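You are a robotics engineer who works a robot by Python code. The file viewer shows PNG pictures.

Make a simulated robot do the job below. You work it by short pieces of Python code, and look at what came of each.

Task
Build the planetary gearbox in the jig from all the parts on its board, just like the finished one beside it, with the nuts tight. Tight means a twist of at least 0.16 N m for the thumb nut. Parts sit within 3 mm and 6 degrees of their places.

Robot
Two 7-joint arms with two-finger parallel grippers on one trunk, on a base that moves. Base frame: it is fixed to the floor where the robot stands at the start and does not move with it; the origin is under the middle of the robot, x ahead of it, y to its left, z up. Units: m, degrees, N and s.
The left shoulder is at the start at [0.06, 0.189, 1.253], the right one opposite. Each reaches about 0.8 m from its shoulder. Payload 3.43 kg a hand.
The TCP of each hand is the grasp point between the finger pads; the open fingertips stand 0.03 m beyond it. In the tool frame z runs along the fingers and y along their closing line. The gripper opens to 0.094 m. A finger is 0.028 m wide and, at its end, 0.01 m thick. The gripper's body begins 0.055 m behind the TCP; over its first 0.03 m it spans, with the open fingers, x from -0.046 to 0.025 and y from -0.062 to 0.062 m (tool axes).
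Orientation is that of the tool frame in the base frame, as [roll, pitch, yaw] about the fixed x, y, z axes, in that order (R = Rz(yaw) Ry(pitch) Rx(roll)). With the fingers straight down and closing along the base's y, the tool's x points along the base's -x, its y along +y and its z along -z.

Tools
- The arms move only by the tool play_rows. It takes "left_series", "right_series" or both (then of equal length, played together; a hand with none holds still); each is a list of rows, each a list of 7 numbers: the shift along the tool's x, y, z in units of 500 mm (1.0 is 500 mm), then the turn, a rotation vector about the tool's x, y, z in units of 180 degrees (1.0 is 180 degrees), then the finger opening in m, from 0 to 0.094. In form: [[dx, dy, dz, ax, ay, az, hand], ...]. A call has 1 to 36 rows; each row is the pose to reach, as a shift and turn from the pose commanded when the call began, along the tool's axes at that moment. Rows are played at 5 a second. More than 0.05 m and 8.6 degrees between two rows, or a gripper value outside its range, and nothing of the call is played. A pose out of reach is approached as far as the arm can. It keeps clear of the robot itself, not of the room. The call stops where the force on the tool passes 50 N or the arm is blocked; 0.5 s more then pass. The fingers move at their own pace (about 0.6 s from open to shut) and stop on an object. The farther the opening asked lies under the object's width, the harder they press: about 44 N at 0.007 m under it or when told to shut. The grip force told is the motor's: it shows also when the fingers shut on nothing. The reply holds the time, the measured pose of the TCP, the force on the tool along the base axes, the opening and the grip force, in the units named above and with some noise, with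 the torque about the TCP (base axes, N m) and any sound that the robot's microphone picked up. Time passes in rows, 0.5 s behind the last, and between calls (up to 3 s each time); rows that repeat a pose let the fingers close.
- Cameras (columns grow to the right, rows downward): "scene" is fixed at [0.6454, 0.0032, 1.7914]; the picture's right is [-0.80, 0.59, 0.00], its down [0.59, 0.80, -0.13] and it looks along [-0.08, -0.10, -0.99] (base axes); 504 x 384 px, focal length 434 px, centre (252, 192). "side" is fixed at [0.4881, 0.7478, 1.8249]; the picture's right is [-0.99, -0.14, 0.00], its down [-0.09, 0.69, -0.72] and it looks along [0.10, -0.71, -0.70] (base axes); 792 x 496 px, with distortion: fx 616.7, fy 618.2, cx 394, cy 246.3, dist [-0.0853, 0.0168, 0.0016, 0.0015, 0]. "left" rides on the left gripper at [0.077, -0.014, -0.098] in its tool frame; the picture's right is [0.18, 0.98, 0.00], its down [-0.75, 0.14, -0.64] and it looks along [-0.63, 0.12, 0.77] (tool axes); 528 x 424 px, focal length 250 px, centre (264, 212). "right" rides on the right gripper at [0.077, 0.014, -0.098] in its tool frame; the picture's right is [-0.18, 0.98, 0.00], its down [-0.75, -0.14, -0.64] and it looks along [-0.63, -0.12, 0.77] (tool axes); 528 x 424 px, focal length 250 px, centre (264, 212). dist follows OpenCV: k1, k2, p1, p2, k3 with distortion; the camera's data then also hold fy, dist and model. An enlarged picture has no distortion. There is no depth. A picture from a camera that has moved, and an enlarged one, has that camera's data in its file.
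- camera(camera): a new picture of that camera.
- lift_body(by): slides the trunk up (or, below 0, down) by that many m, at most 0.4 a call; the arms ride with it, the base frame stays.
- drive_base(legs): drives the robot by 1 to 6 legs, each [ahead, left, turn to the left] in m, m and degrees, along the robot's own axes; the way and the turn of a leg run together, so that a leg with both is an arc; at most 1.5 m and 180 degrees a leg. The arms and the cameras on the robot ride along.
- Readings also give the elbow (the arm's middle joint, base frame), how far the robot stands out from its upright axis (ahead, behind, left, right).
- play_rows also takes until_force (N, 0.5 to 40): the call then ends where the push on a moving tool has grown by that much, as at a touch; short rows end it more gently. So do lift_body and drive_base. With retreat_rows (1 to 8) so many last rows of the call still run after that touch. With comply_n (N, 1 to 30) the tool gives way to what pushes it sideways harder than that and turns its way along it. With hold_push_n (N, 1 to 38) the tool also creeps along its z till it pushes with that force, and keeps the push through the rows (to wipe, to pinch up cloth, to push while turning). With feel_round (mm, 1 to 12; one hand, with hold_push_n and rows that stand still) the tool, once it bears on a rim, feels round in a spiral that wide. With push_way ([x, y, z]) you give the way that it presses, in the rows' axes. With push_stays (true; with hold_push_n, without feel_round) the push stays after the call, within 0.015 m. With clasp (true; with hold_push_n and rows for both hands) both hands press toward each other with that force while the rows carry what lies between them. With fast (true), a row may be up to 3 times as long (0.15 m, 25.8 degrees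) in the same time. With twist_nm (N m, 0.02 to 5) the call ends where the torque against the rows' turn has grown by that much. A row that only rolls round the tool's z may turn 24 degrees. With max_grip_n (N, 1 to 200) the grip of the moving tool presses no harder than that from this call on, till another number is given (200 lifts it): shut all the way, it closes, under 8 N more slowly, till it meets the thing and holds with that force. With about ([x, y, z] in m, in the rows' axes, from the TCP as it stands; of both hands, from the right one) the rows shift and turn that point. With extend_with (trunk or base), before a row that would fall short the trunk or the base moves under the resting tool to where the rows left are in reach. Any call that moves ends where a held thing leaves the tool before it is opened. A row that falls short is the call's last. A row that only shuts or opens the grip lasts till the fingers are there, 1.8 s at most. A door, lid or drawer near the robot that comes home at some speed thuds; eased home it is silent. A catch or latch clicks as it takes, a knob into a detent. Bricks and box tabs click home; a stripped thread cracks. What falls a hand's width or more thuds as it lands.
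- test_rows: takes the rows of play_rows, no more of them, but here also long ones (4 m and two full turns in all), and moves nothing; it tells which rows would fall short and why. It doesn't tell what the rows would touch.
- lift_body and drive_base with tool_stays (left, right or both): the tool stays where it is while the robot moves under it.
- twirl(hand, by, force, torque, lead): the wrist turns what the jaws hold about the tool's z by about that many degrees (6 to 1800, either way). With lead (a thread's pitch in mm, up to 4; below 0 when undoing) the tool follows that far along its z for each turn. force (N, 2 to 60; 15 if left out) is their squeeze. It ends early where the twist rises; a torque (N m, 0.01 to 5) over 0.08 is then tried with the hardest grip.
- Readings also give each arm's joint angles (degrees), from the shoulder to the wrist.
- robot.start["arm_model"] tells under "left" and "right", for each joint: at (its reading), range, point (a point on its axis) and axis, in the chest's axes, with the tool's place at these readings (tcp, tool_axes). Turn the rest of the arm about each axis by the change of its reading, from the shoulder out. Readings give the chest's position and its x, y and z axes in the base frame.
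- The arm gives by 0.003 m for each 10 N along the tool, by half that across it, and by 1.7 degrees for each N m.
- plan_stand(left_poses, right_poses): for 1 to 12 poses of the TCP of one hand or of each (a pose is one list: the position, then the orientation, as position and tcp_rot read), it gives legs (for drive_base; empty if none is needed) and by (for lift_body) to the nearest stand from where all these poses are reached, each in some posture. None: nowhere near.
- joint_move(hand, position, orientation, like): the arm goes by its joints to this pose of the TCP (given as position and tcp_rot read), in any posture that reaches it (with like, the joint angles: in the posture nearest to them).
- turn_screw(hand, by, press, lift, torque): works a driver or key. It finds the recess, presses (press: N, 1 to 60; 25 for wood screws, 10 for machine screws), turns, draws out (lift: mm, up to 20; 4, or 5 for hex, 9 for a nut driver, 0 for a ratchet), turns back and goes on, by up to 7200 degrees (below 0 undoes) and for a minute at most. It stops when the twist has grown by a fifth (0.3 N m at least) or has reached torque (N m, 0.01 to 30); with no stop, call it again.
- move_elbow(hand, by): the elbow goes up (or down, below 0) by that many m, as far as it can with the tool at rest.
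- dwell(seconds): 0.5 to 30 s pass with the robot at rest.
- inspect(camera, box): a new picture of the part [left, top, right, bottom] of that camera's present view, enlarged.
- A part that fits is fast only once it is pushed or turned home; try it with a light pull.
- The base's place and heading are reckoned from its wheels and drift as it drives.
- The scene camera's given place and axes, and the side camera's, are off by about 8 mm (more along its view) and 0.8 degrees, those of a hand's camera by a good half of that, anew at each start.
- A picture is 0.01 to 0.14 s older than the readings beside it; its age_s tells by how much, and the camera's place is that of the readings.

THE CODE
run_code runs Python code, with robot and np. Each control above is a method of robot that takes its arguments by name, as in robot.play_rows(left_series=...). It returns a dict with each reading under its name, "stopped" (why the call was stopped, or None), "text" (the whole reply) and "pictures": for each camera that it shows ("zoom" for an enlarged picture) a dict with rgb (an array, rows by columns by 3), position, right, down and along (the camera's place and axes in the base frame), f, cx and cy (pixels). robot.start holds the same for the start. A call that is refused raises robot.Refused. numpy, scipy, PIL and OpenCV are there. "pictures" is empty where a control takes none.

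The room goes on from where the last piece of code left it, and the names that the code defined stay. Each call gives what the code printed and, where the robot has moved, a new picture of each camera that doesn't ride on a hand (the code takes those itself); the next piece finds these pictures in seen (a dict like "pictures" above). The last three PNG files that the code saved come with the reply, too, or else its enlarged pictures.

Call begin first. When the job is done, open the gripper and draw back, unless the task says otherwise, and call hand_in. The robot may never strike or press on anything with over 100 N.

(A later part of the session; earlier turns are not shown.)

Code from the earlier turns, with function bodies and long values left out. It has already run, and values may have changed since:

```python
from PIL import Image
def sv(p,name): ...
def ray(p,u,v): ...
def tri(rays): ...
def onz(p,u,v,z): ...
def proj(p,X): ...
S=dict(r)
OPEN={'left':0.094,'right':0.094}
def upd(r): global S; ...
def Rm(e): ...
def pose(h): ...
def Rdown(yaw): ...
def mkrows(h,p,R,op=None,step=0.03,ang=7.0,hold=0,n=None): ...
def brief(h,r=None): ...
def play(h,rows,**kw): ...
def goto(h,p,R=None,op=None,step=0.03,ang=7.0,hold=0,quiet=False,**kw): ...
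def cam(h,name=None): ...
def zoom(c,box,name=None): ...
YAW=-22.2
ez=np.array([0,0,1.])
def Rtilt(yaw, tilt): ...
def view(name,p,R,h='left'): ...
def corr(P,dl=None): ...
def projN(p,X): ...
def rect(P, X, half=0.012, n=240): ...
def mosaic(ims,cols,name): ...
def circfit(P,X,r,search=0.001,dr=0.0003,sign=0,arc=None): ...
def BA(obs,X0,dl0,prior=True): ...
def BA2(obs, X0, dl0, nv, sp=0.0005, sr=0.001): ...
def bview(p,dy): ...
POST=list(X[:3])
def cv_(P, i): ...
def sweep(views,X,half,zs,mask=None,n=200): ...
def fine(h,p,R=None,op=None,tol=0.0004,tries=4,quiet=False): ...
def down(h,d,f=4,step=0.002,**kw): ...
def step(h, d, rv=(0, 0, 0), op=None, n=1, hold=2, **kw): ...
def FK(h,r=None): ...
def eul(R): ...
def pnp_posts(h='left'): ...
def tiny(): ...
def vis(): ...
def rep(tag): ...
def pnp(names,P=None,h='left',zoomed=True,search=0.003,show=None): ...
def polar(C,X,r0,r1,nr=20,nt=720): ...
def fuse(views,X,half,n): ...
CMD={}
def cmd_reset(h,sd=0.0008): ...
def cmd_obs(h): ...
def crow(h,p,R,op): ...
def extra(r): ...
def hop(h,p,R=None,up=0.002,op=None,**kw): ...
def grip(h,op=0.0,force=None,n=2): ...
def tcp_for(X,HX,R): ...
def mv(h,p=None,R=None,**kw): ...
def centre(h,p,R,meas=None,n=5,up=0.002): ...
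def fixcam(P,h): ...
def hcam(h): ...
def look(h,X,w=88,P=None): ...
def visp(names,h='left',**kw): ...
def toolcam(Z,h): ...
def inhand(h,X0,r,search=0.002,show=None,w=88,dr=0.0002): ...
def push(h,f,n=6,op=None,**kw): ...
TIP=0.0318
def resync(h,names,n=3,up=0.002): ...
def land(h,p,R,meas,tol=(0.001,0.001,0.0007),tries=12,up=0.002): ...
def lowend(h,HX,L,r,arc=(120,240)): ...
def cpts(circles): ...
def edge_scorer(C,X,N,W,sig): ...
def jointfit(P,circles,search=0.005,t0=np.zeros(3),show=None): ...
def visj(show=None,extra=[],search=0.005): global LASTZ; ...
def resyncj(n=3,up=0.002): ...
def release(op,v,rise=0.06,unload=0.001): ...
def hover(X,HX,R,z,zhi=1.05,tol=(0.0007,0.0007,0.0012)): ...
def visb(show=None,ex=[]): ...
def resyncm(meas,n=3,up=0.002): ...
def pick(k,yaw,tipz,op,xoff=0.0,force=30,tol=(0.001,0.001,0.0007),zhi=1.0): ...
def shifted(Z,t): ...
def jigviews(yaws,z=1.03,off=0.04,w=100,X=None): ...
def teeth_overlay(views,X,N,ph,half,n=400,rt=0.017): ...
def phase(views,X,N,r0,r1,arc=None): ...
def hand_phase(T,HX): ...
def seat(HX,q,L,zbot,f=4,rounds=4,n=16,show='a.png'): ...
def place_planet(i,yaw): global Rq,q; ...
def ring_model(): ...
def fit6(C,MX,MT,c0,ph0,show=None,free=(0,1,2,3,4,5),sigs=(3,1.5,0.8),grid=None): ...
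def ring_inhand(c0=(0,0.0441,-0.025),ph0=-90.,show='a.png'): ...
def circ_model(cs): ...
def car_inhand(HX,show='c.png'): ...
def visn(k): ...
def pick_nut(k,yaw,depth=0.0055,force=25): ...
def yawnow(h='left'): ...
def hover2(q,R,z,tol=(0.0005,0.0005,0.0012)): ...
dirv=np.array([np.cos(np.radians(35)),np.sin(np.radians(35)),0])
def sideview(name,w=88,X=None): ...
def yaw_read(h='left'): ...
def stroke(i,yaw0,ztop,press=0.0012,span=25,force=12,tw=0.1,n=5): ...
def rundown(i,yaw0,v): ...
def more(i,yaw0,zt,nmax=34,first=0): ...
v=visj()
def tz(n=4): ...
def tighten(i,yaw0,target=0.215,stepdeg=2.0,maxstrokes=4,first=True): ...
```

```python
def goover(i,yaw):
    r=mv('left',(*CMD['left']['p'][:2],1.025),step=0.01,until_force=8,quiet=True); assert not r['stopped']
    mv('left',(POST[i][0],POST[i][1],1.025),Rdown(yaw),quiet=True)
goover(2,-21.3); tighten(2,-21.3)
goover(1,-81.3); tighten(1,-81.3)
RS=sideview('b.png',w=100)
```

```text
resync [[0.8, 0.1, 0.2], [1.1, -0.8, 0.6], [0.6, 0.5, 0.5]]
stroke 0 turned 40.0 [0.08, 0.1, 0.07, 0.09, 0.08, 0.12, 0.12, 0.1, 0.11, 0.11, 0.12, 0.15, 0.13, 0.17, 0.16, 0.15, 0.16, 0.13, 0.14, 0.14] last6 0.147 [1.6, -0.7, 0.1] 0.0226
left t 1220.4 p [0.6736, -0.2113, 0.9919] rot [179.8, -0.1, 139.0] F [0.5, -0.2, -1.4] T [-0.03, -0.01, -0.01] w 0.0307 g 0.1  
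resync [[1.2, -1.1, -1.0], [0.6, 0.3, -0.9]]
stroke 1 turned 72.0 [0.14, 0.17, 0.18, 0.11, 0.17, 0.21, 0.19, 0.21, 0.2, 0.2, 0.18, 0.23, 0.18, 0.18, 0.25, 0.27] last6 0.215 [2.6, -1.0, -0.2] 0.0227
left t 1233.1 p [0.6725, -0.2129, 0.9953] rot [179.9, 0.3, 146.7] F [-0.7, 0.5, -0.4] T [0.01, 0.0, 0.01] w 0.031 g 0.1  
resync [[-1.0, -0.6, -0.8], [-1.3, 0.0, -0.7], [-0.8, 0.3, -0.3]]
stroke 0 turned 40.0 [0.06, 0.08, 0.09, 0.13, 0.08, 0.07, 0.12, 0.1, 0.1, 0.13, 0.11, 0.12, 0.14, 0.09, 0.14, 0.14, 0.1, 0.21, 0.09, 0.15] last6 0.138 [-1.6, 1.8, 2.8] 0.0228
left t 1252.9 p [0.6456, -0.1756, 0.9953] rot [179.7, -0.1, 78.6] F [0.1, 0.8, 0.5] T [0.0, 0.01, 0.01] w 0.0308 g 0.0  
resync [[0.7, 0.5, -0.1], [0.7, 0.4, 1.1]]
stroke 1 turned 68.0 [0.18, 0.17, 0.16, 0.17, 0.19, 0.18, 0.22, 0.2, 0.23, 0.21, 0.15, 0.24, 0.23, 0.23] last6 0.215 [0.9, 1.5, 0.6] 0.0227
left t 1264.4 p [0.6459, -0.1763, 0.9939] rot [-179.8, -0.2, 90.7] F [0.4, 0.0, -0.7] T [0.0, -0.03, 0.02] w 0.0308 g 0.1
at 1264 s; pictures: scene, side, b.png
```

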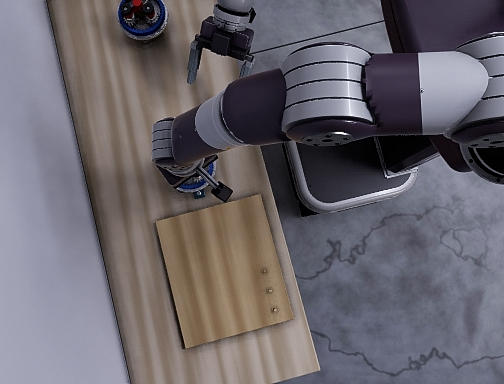

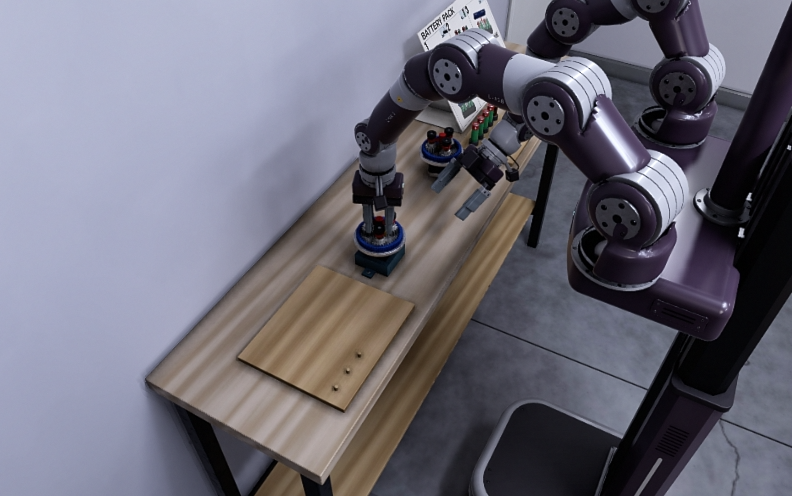

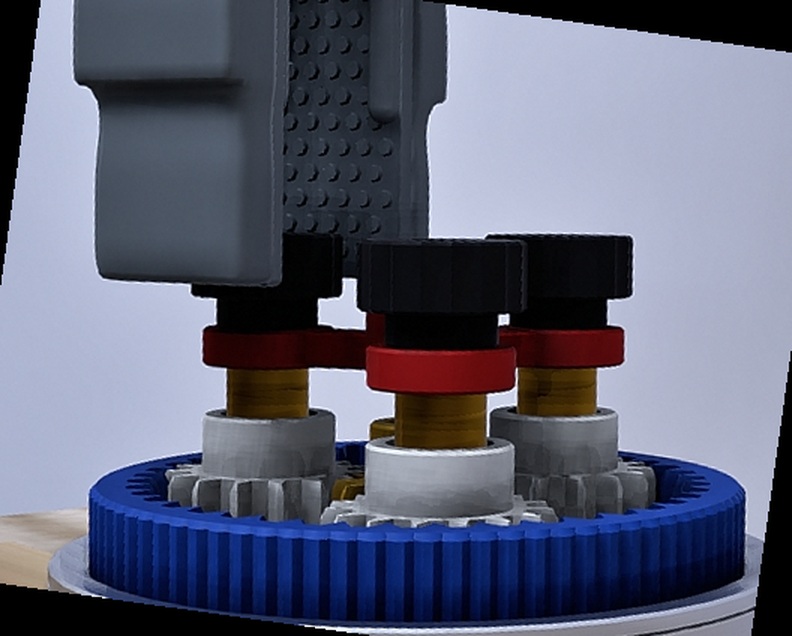

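```python
for i,y in ((0,38.7),(2,-21.3),(1,-81.3)):
    goover(i,y); tighten(i,y,target=0.21,maxstrokes=1)
r=mv('left',(*CMD['left']['p'][:2],1.04),step=0.01,until_force=8,quiet=True)
RS=sideview('a.png',w=100)
SV=jigviews([-21.3],z=1.045,off=0.02,w=0)
Image.fromarray(SV[0]['rgb']).resize((792,636),Image.LANCZOS).save('b.png')
```

```text
resync [[1.0, 0.4, 0.8], [0.5, 0.3, 0.3], [-0.1, 0.1, 0.5]]
stroke 0 turned 12.0 [0.24, 0.21, 0.26, 0.27, 0.26, 0.19] last6 0.238 [-1.0, 1.5, 0.4] 0.0221
left t 1279.6 p [0.6281, -0.2194, 0.9936] rot [180.0, -0.2, -133.2] F [-0.5, 0.7, 0.0] T [0.03, 0.03, 0.0] w 0.0313 g 0.0  
resync [[1.3, -1.3, 1.2], [0.5, -0.7, 0.6], [0.1, 0.6, -1.4]]
stroke 0 turned 20.0 [0.21, 0.23, 0.16, 0.17, 0.17, 0.19, 0.24, 0.18, 0.26, 0.26] last6 0.217 [0.9, -3.4, 0.2] 0.0225
left t 1295.1 p [0.6739, -0.2107, 0.9923] rot [180.0, 0.1, 159.1] F [0.1, 0.0, -0.4] T [0.04, 0.01, -0.01] w 0.0318 g 0.0  
resync [[0.8, 0.4, -1.5], [0.1, 0.8, -0.3], [0.4, 0.4, -0.7]]
stroke 0 turned 16.0 [0.24, 0.15, 0.15, 0.22, 0.26, 0.21, 0.24, 0.27] last6 0.225 [3.8, 1.7, -0.5] 0.0217
left t 1309.8 p [0.645, -0.1755, 0.9947] rot [-179.8, -0.3, 103.3] F [0.4, 0.8, -0.2] T [0.02, -0.03, 0.02] w 0.0309 g 0.1
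at 1314 s; pictures: scene, side, a.png, b.png
```

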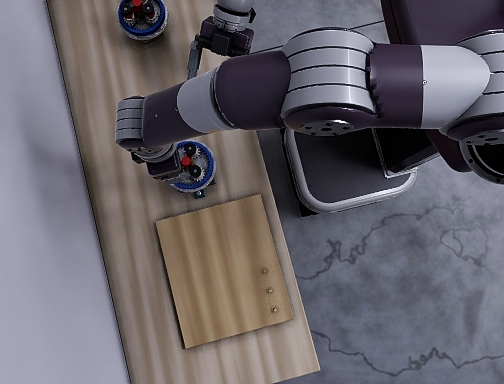

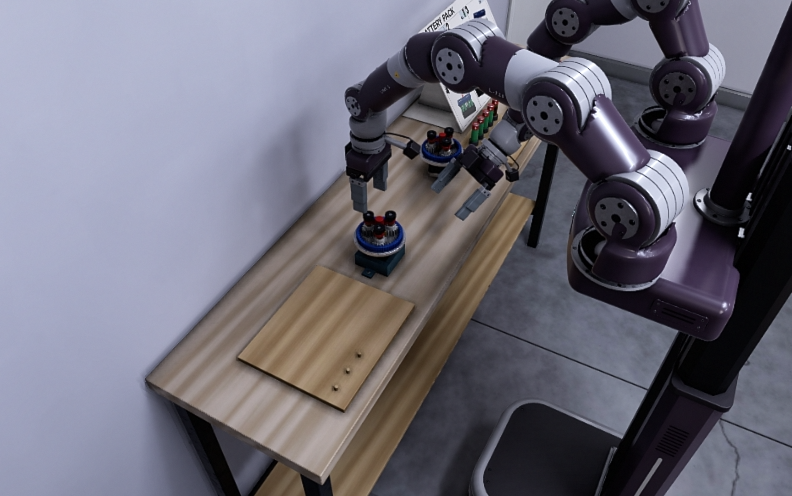

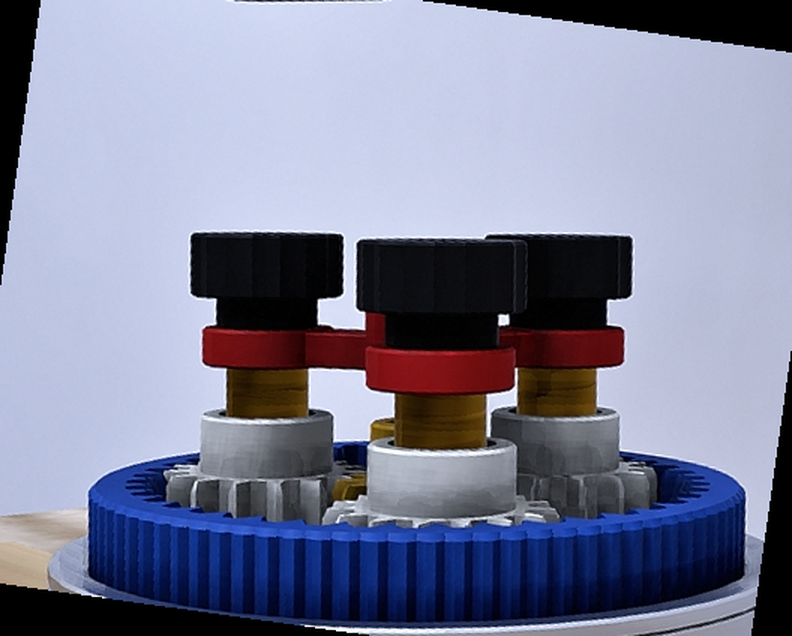

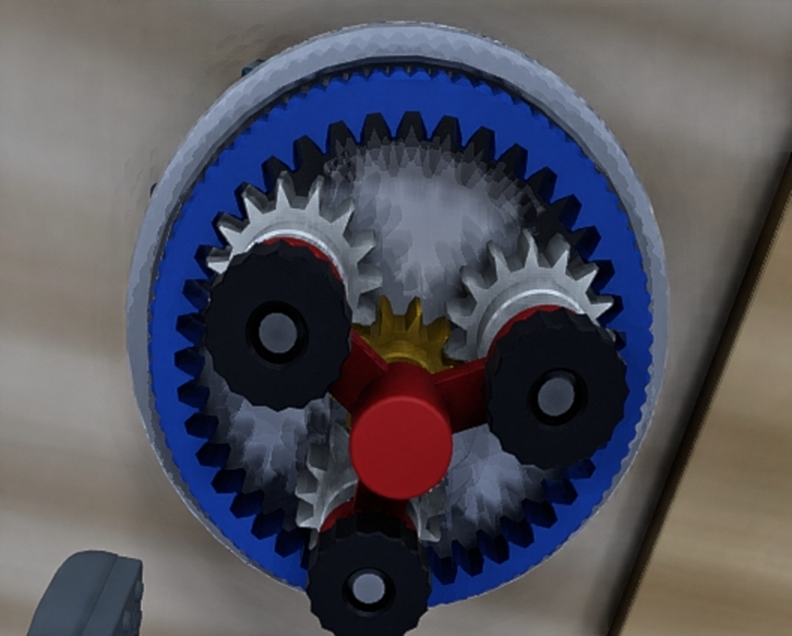

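```python
mv('left',(0.62,-0.12,1.09),Rdown(YAW),op=0.094,quiet=True)
mv('left',(0.52,0.04,1.12),Rdown(YAW))
r=goto('right',pose('right')[0]-0.06*dirv+0.10*ez,None,step=0.02,hold=2); extra(r)
A=zoom('side',[340,200,420,285])['rgb']; B=zoom('side',[402,110,482,195])['rgb']
mosaic([A[:,130:660],B[:,130:660]],2,'a.png')
zoom('side',[400,0,600,180],'b.png')
```

```text
left t 1318.1 p [0.5208, 0.0409, 1.1227] rot [180.0, -0.3, 157.7] F [0.1, 1.1, 0.0] T [0.02, 0.0, -0.02] w 0.094 g 0.1  
right t 1319.8 p [0.4461, -0.3433, 1.0642] rot [-179.7, 47.9, -144.8] F [-0.2, 0.0, 0.4] T [-0.03, 0.05, 0.04] w 0.0939 g 0.1  
[]
at 1320 s; pictures: scene, side, a.png, b.png
```

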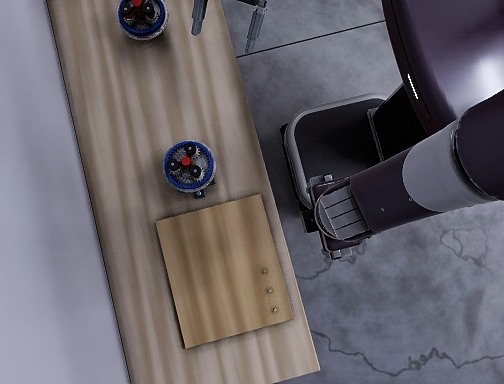

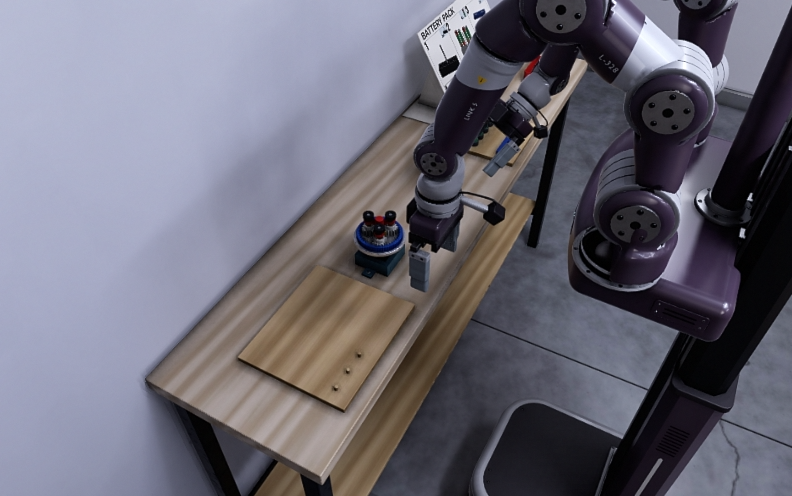

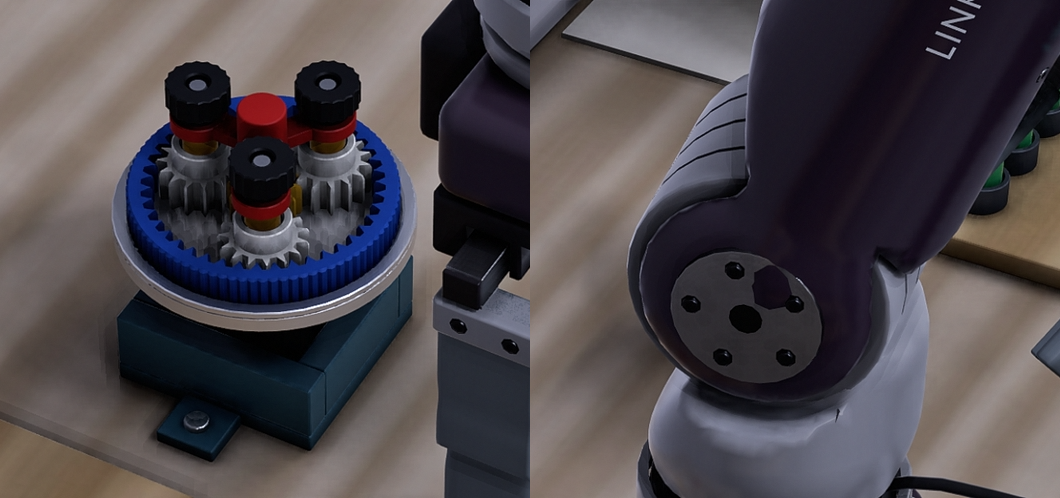

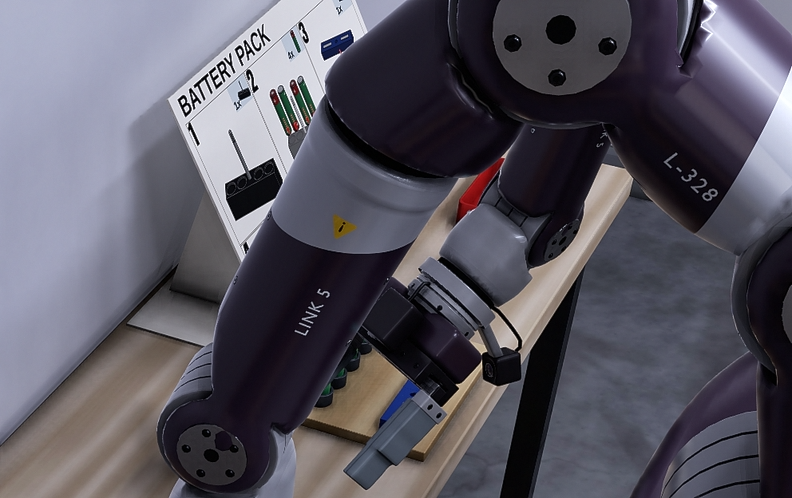

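Request:
hand_in()

```text
Handed in.
```

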